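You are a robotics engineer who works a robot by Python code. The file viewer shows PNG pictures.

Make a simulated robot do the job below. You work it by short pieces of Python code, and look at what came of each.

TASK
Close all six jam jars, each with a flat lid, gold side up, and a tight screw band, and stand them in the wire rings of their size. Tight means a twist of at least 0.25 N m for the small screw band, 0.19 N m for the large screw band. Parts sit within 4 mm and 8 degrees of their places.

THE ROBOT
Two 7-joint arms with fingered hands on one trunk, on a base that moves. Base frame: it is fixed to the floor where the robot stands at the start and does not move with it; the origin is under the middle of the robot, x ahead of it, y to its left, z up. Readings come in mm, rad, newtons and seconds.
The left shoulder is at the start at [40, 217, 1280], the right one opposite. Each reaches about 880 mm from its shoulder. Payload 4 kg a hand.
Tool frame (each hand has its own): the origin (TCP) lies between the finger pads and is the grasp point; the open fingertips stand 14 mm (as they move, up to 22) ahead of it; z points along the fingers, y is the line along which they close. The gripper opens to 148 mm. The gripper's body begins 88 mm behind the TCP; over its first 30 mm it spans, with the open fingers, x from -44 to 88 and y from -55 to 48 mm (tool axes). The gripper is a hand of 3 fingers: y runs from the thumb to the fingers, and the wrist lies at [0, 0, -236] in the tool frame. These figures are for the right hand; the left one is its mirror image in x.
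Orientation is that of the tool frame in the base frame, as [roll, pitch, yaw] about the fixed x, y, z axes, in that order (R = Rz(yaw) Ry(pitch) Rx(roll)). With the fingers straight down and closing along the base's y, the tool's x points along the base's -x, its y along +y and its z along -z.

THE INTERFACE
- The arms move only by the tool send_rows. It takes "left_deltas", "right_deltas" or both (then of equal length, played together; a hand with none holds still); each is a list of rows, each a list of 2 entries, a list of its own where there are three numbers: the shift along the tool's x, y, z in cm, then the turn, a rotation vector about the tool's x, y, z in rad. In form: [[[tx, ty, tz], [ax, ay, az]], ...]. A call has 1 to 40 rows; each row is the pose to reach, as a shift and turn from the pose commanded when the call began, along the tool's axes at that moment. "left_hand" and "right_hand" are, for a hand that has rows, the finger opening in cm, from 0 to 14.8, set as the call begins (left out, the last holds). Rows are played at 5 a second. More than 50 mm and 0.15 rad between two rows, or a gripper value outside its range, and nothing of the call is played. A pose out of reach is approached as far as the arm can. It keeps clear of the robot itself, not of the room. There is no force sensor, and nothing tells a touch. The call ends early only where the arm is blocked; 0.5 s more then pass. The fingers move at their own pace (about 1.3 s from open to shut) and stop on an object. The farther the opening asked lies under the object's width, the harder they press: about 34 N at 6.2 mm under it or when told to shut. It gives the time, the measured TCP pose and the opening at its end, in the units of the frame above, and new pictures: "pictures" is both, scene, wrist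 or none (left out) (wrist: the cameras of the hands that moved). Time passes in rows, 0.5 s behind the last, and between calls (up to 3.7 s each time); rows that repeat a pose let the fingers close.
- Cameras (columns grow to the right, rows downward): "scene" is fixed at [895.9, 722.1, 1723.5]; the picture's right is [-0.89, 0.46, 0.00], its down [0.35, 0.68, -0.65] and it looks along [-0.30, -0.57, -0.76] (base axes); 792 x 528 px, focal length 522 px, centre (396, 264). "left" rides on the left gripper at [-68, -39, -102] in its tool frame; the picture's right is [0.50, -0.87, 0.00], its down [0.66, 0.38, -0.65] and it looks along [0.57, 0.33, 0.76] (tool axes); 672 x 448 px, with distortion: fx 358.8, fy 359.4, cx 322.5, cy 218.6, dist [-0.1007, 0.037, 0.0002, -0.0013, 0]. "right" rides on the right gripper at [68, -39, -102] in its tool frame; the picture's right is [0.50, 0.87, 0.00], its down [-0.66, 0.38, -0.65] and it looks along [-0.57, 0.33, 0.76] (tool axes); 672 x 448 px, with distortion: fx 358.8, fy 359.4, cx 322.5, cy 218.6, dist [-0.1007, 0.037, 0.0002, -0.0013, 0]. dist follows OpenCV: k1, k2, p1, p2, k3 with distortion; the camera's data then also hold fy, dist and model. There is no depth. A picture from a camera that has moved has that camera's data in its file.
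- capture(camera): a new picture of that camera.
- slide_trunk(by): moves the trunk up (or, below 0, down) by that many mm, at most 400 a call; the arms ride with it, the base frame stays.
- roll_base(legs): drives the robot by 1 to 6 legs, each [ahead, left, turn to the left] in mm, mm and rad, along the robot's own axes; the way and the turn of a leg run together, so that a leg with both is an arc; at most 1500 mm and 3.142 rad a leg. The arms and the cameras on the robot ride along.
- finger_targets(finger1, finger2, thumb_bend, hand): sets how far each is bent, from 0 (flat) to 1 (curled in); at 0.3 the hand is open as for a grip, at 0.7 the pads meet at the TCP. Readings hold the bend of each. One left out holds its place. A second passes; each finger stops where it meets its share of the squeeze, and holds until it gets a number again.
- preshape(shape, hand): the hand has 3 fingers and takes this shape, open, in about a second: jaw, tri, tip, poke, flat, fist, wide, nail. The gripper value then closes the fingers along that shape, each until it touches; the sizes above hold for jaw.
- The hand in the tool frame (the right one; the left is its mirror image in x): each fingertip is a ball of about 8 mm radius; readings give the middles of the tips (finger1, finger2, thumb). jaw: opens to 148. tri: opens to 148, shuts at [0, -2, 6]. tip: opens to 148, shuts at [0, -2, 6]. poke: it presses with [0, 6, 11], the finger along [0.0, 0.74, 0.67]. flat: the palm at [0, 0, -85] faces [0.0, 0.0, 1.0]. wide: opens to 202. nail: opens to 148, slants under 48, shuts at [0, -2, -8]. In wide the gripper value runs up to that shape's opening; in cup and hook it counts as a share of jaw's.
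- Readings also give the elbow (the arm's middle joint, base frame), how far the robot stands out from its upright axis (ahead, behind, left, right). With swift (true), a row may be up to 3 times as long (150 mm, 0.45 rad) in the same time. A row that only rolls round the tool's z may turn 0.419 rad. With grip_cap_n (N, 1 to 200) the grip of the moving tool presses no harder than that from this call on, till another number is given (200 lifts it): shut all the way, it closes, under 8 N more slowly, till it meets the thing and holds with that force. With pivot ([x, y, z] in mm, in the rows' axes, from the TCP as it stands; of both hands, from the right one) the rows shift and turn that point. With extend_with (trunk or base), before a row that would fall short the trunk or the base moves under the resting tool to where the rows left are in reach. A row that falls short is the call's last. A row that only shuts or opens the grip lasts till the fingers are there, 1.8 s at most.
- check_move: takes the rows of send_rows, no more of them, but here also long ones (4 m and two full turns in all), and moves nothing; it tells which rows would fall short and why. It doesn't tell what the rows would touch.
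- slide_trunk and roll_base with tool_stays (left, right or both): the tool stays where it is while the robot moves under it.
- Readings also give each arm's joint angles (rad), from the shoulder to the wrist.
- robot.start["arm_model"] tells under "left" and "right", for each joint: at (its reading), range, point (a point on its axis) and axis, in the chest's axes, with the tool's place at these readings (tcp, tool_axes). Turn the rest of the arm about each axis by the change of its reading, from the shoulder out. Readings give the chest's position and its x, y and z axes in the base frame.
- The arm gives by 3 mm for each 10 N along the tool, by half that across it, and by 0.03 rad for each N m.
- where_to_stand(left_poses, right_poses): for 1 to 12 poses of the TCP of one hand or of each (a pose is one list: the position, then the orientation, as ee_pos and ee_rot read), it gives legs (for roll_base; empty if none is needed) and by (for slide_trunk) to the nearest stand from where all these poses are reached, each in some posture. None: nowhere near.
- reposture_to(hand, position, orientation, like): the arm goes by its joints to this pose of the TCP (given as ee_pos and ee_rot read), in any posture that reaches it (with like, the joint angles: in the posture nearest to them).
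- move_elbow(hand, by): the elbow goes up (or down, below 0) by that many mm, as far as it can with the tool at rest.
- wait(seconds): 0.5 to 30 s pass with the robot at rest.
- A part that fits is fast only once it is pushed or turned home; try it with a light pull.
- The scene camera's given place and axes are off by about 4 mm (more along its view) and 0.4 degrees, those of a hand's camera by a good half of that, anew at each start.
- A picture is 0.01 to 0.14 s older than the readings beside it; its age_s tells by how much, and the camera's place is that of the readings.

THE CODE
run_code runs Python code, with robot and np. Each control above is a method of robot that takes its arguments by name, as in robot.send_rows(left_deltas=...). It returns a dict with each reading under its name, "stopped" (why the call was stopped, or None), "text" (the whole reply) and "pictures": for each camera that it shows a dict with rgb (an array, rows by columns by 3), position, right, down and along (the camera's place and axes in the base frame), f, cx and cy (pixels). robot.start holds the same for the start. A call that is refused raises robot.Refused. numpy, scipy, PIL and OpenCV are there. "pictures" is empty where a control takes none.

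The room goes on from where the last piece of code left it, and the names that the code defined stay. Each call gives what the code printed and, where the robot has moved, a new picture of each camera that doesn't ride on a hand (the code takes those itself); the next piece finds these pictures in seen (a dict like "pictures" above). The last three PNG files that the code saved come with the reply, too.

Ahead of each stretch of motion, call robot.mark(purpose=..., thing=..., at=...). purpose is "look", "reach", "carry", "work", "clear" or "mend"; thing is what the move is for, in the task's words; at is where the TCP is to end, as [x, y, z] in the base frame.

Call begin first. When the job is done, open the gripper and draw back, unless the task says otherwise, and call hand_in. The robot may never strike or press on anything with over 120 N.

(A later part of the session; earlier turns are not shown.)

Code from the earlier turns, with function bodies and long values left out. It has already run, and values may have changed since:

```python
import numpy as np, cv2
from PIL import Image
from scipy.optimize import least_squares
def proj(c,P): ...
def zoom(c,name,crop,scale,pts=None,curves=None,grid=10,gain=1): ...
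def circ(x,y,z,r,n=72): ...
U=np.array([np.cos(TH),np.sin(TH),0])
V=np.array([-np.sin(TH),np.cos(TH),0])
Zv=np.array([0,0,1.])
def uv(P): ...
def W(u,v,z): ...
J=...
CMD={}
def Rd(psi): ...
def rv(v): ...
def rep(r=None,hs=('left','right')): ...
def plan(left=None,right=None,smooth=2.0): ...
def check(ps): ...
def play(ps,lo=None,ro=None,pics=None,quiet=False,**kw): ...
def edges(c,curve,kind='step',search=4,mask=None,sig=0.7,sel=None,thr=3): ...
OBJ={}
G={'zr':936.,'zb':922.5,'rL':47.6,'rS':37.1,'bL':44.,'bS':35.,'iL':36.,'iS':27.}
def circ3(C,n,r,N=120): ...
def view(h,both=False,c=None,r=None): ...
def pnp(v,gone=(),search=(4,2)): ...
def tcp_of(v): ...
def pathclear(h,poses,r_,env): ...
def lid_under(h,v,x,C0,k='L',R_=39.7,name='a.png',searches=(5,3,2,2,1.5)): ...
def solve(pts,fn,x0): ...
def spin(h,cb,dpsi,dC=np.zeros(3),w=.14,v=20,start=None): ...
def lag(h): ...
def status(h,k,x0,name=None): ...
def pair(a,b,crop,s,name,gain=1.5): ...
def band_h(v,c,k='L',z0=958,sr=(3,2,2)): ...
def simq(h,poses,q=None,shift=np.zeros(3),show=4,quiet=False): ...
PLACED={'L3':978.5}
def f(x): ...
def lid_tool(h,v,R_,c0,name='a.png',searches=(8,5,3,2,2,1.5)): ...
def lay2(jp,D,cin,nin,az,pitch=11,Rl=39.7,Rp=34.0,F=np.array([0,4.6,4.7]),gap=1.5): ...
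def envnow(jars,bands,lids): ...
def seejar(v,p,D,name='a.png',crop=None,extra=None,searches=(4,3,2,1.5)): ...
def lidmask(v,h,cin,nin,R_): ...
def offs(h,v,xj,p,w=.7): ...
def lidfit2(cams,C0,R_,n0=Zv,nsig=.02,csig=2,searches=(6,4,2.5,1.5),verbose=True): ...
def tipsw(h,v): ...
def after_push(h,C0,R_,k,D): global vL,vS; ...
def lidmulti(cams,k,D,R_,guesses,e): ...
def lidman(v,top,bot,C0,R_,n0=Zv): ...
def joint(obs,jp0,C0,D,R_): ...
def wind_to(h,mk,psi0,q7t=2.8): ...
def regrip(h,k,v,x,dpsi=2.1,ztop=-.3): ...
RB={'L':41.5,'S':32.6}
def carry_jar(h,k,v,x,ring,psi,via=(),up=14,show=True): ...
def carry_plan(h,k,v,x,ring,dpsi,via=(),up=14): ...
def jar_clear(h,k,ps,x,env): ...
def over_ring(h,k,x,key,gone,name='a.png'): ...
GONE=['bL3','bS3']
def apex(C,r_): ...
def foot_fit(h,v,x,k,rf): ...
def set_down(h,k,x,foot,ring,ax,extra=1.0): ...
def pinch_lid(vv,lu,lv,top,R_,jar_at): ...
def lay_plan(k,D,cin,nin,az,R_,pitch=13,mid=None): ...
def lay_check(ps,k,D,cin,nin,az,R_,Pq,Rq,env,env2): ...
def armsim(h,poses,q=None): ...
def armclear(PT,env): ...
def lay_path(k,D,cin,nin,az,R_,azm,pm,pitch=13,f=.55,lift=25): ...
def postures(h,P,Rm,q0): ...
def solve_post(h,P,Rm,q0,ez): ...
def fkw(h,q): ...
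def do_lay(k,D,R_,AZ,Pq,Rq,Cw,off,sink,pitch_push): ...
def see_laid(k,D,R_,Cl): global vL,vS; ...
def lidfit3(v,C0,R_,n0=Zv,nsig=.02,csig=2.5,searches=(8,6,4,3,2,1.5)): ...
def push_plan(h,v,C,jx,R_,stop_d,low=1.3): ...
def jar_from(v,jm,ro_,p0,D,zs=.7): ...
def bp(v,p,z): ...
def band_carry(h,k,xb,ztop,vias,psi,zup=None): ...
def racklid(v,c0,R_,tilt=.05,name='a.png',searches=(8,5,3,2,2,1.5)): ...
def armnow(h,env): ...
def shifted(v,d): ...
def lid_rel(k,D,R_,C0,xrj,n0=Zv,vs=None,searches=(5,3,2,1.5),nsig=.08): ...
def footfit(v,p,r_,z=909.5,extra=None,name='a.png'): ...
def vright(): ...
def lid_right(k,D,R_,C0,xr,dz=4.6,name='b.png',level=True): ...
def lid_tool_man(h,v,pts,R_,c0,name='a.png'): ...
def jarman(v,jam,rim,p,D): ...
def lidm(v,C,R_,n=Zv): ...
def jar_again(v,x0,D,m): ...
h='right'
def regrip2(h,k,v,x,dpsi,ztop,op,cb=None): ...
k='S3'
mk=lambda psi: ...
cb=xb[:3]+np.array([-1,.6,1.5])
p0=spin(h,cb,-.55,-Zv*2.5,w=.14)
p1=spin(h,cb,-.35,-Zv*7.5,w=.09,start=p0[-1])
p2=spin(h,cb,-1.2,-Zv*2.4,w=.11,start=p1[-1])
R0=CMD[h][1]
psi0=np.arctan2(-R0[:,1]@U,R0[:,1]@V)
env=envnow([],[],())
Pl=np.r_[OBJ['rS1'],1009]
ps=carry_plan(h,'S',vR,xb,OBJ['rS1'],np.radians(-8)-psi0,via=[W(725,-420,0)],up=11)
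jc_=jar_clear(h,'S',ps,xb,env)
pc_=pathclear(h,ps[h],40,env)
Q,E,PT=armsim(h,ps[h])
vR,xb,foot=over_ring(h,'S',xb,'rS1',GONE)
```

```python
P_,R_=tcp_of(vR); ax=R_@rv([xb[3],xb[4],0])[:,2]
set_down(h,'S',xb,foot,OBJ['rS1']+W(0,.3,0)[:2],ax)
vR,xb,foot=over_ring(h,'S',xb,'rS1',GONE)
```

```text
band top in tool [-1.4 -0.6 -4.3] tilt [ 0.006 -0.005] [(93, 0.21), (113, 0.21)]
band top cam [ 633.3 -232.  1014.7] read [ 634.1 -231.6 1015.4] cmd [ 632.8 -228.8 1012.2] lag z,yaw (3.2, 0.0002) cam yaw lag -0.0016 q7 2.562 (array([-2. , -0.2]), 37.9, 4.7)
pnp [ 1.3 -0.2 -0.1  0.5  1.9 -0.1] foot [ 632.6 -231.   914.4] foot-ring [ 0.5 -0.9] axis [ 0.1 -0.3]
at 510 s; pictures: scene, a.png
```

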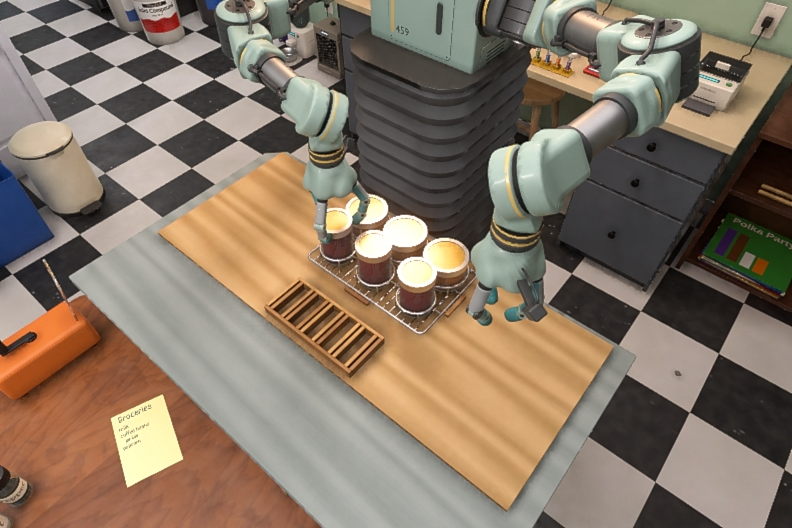

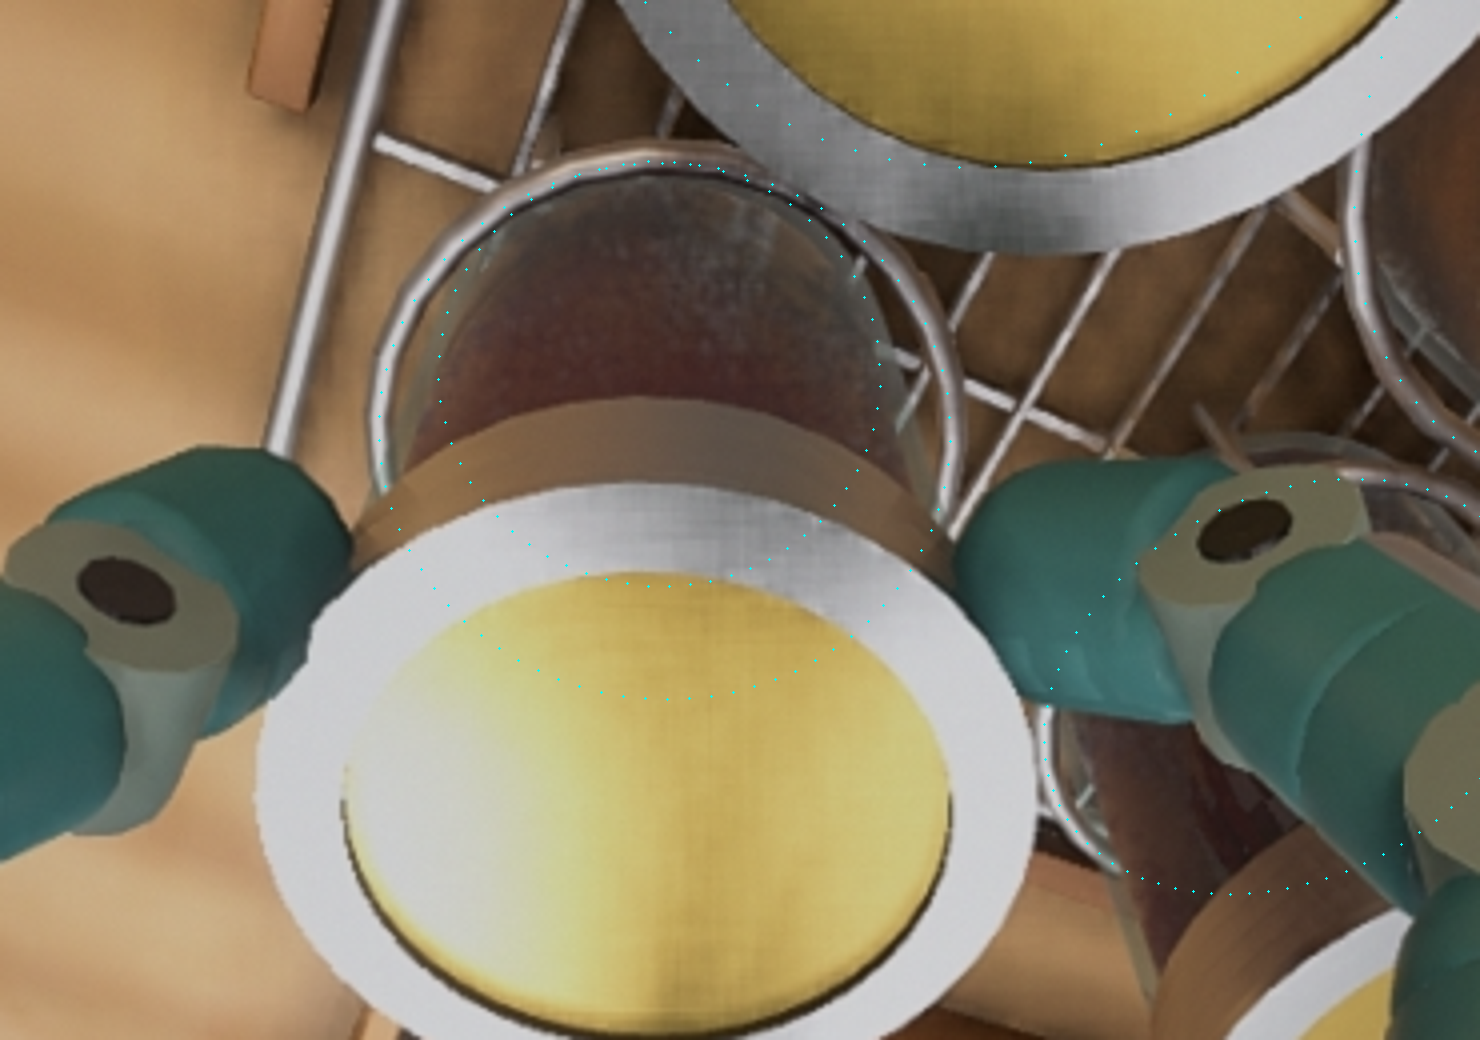

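```python
J['S3']=(foot+W(1,.4,0))[:2].copy(); PLACED['S3']=1014
P0,R0=CMD[h]; parkR=W(540,-400,1125)
robot.mark(purpose='clear',thing='closed small jar',at=list(parkR))
play({h:[(P0+Zv*2+W(.3,-.8,0),R0)]},quiet=True); P1=CMD[h][0]
ps=plan(right=[('hold',1.5),(P1+Zv*45,None,12,.1),(parkR,Rd(np.radians(15)),24,.1)],smooth=2.0); ps['left']=[CMD['left']]*len(ps['right']); check(ps)
print(pathclear(h,ps[h][6:],55,envnow([],[],())))
play(ps,ro=92,lo=92)
vS=view('scene'); zoom(vS,'a.png',(280,170,500,350),6,grid=0)
vL=view('left','teal'); vR=view('right','teal')
Image.fromarray(vL['rgb']).resize((1344,896),Image.BICUBIC).save('b.png'); Image.fromarray(vR['rgb']).resize((1344,896),Image.BICUBIC).save('c.png')
```

```text
16 rows; every row is in reach
left fingertips at the last pose, as now bent (base frame): [[555.0, 417.0, 1106.0], [563.0, 384.0, 1106.0], [588.0, 407.0, 1106.0]]
right fingertips at the last pose, as now bent (base frame): [[618.0, -163.0, 1120.0], [669.0, -122.0, 1120.0], [677.0, -189.0, 1120.0]]
(33.3, 0, 35, [667.0, -223.0, 1014.0])
t 515.3 stopped None chest z 1281.4
  right uvz [ 538.5 -402.1 1126.9] z-axis [ 0.001  0.001 -1.   ] psi 0.264 open 92.4  err(uvz) [-1.5 -2.1  1.9] rot(tool) [-0.0006 -0.001  -0.0018]
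     q [1.777, 0.459, -1.545, 2.084, -1.979, 1.922, 2.314] elbow [ 521.6 -684.4 1352.6] tips [[47.7, 27.2, 5.9], [-46.9, 27.3, 6.7], [0.3, -53.8, 6.1]]
  left uvz [ 680.5  148.6 1111.7] z-axis [-0.     0.001 -1.   ] psi 1.402 open 91.9  err(uvz) [ 0.5 -1.4  1.7] rot(tool) [-0.0006 -0.001  -0.0053]
     q [2.056, 0.955, -2.204, 1.25, -1.777, 1.74, -0.52] elbow [ 398.7  169.3 1376.1] tips [[-45.8, 27.0, 6.2], [46.5, 27.9, 6.2], [-0.1, -55.1, 5.9]]
at 515 s; pictures: scene, a.png, b.png, c.png
```

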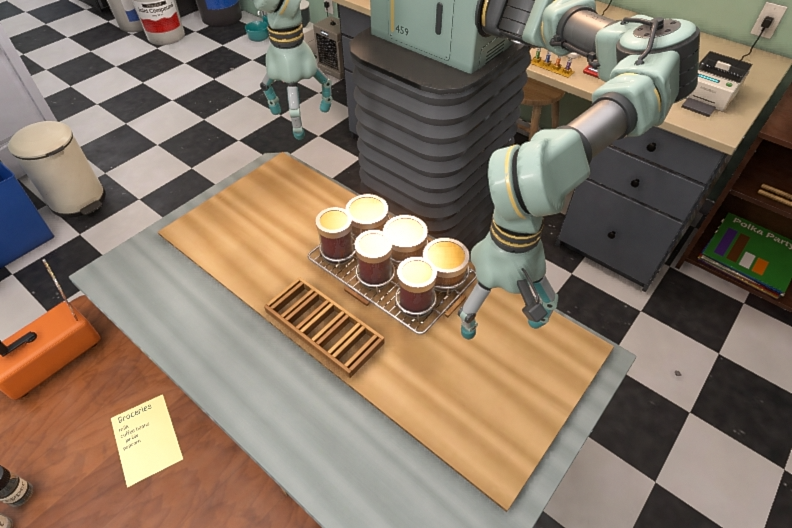

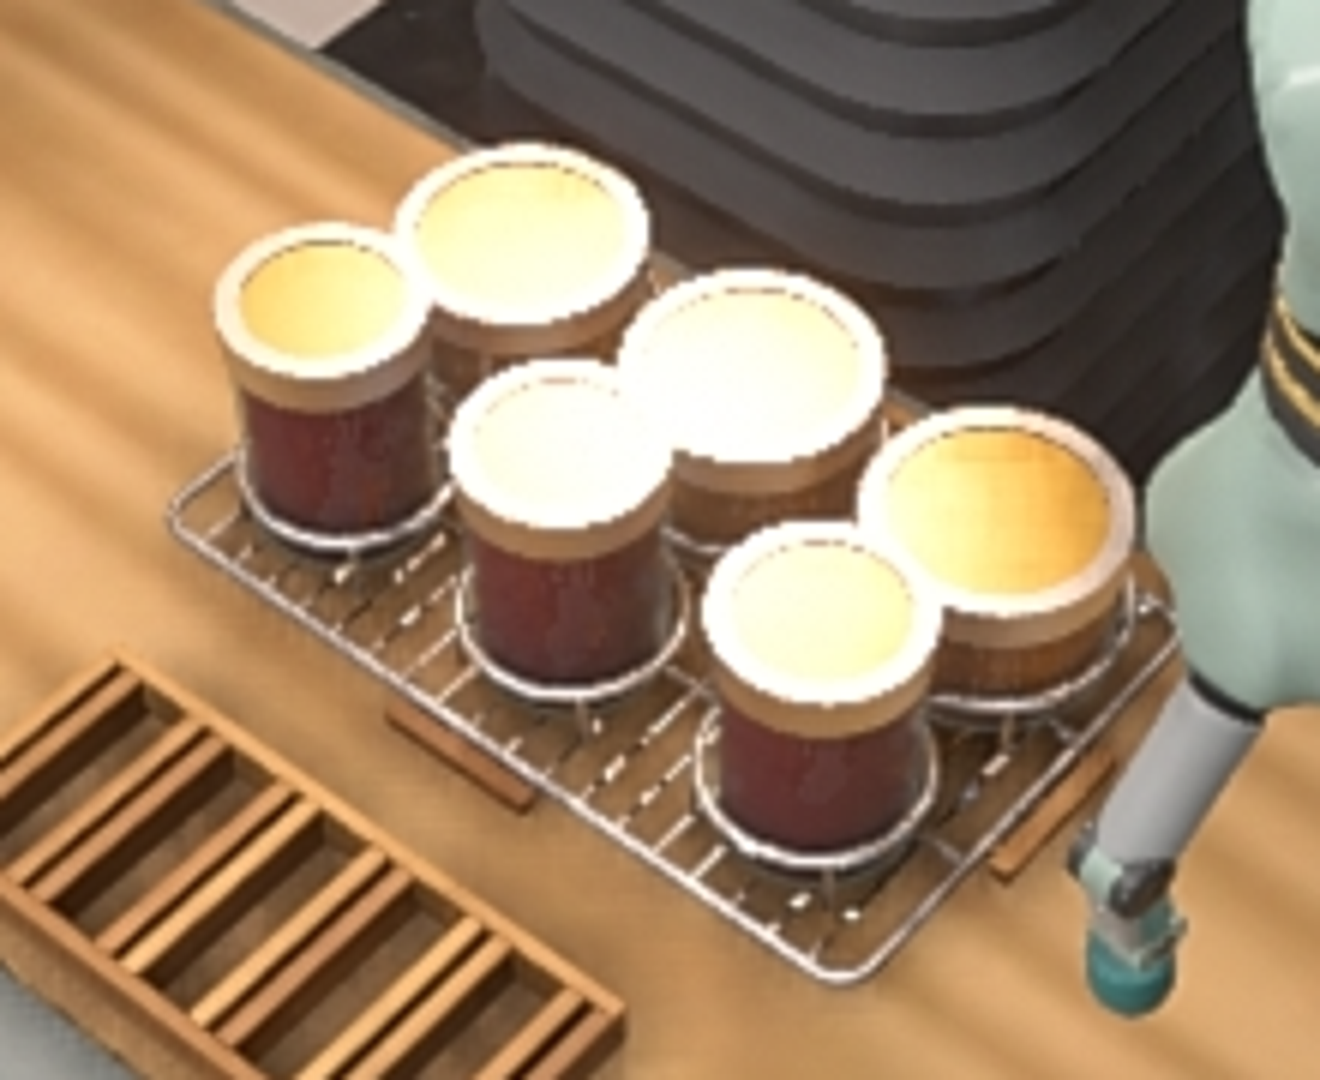

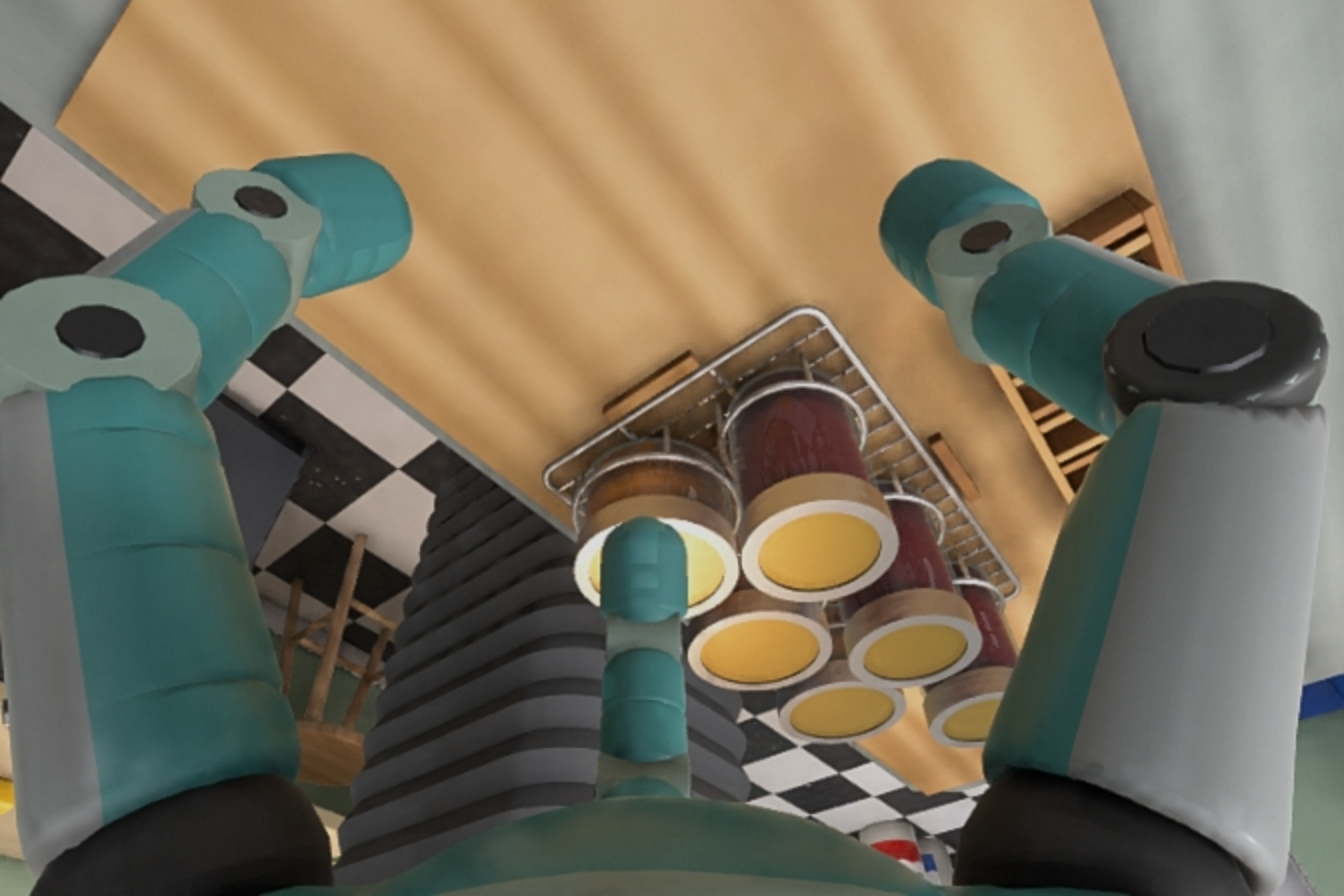

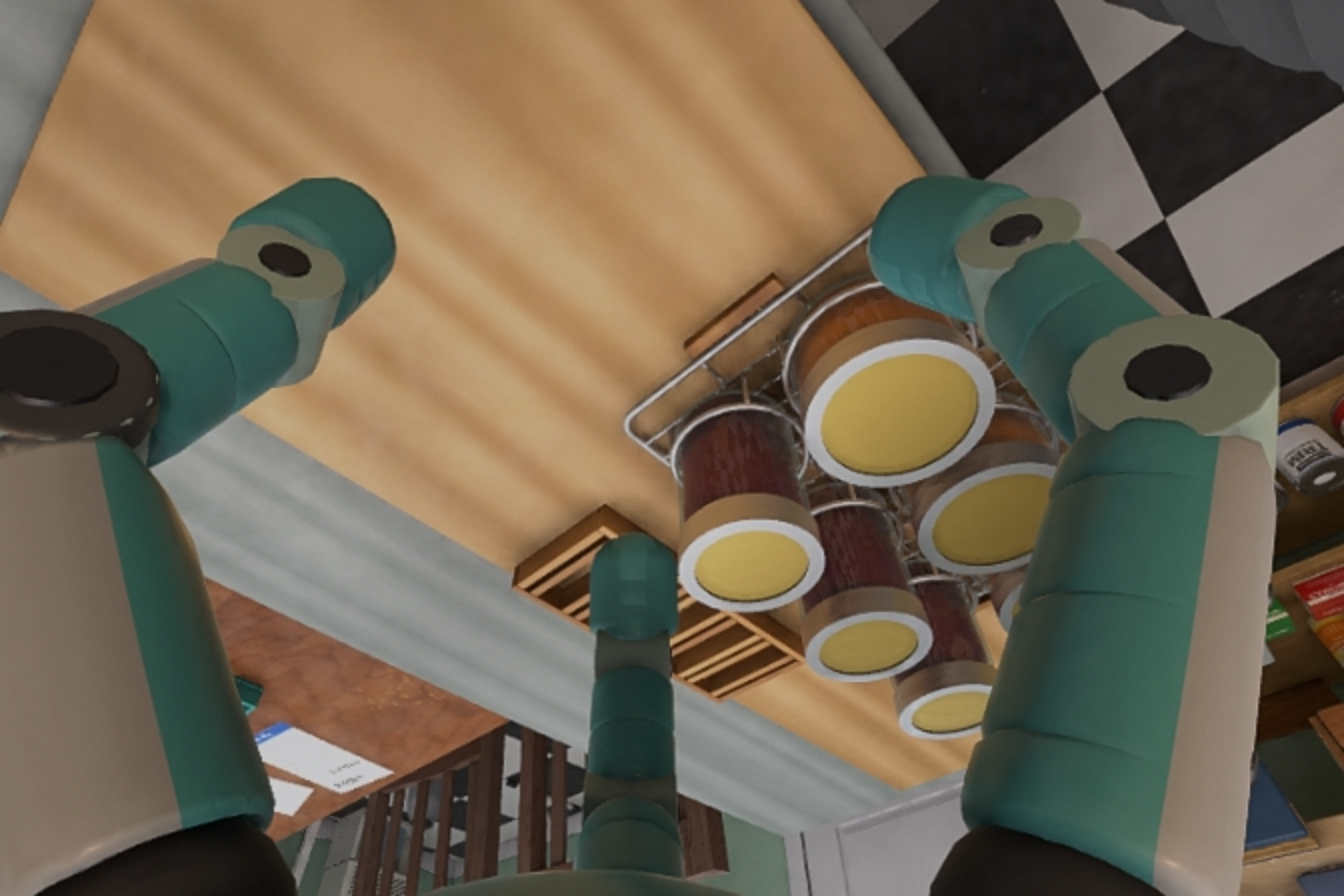

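```python
ring={'L3':'rL3','L2':'rL2','L1':'rL1','S1':'rS3','S2':'rS2','S3':'rS1'}
def occl(v,k):
    """mask of the other jars that stand nearer to the camera"""
    m=v['mask'].copy(); d=lambda q:np.linalg.norm(np.r_[J[q],PLACED[q]]-v['position'])
    for q in ring:
        if q!=k and d(q)<d(k):
            X=np.r_[circ(*J[q],PLACED[q],G['b'+q[0]]+1),circ(*J[q],915,RB[q[0]]+1)]
            cv2.fillConvexPoly(m,cv2.convexHull(np.round(proj(v,X)).astype(np.int32)),1)
    return m
def withjars(v):
    w=dict(v); m=np.zeros(v['rgb'].shape[:2],np.uint8)
    for q in ring: cv2.fillConvexPoly(m,cv2.convexHull(np.round(proj(v,np.r_[circ(*J[q],PLACED[q],G['b'+q[0]]),circ(*J[q],941,RB[q[0]])])).astype(np.int32)),1)
    w['xmask']=m; return w
cams=[]
for v in (vL,vR):
    vv,e=pnp(withjars(v),gone=GONE); print(v['h'],np.round(e,1)); cams.append(vv)
curves=[]
for k in ring:
    cs=[dict(v,mask=occl(v,k)) for v in cams]; x=np.r_[J[k],PLACED[k],0,0]
    def cur(x,r_):
        n=Zv+x[3]*U+x[4]*V; return circ3(x[:3],n/np.linalg.norm(n),r_,120)
    x0=x.copy()
    for sr in (3,2,1.5):
        obs=[(c,r_)+edges(c,cur(x,r_),'step',sr,c['mask'],thr=6) for c in cs for r_ in (G['b'+k[0]],)]
        def f(x):
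            e=np.concatenate([((proj(c,cur(x,r_)[i])-p)*nn).sum(1) for c,r_,i,p,nn in obs if len(i)])/.4
            return np.r_[np.sign(e)*np.sqrt(np.log1p(e*e))*.5,(x-x0)/[4,4,1.5,.1,.1]]
        x=least_squares(f,x).x
    print(k,'off ring',uv(np.r_[x[:2]-OBJ[ring[k]],0])[:2],'top %.1f'%x[2],'tilt %.1f deg'%np.degrees(np.hypot(x[3],x[4])),[len(o[2]) for o in obs]); curves.append(cur(x,G['b'+k[0]])[::3])
zoom(cams[0],'a.png',(260,140,530,400),4,grid=0,curves=curves); zoom(cams[1],'b.png',(300,110,560,390),4,grid=0,curves=curves)
```

```text
left [ 0.2  0.8  0.1 -1.7  0.3  1.4]
right [ 0.5  0.1 -0.2 -0.4  1.5  0.3]
L3 off ring [-0.5  0.4] top 978.1 tilt 1.2 deg [84, 26]
L2 off ring [-0.4  0.2] top 977.8 tilt 0.3 deg [120, 83]
L1 off ring [1.2 0.3] top 977.6 tilt 0.8 deg [78, 118]
S1 off ring [0.6 0.7] top 1013.2 tilt 0.9 deg [118, 75]
S2 off ring [-0.8 -1.9] top 1013.6 tilt 0.2 deg [107, 120]
S3 off ring [ 1.1 -1.6] top 1013.5 tilt 0.6 deg [57, 111]
at 515 s; pictures: a.png, b.png
```

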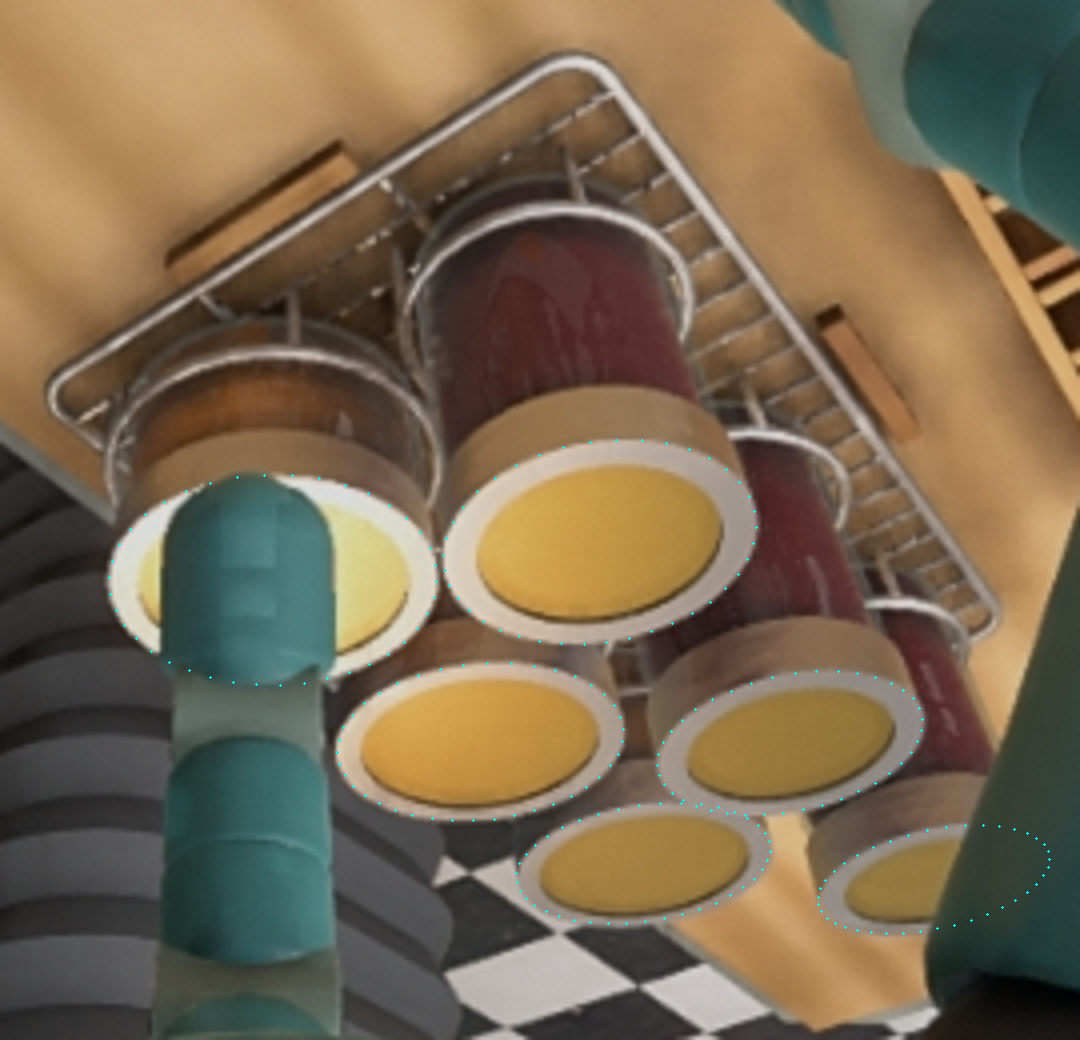

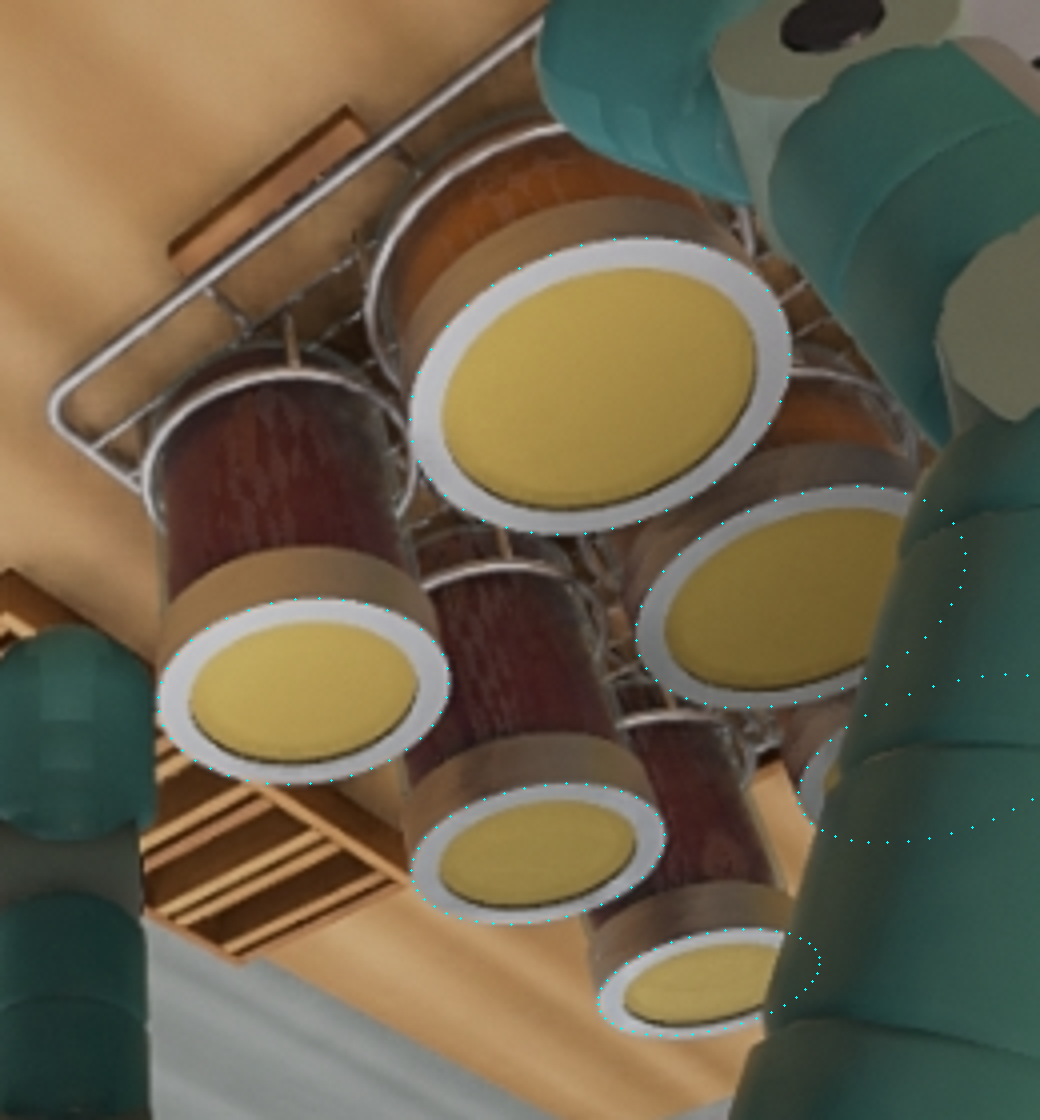

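Request:
hand_in()

```text
Handed in.
```

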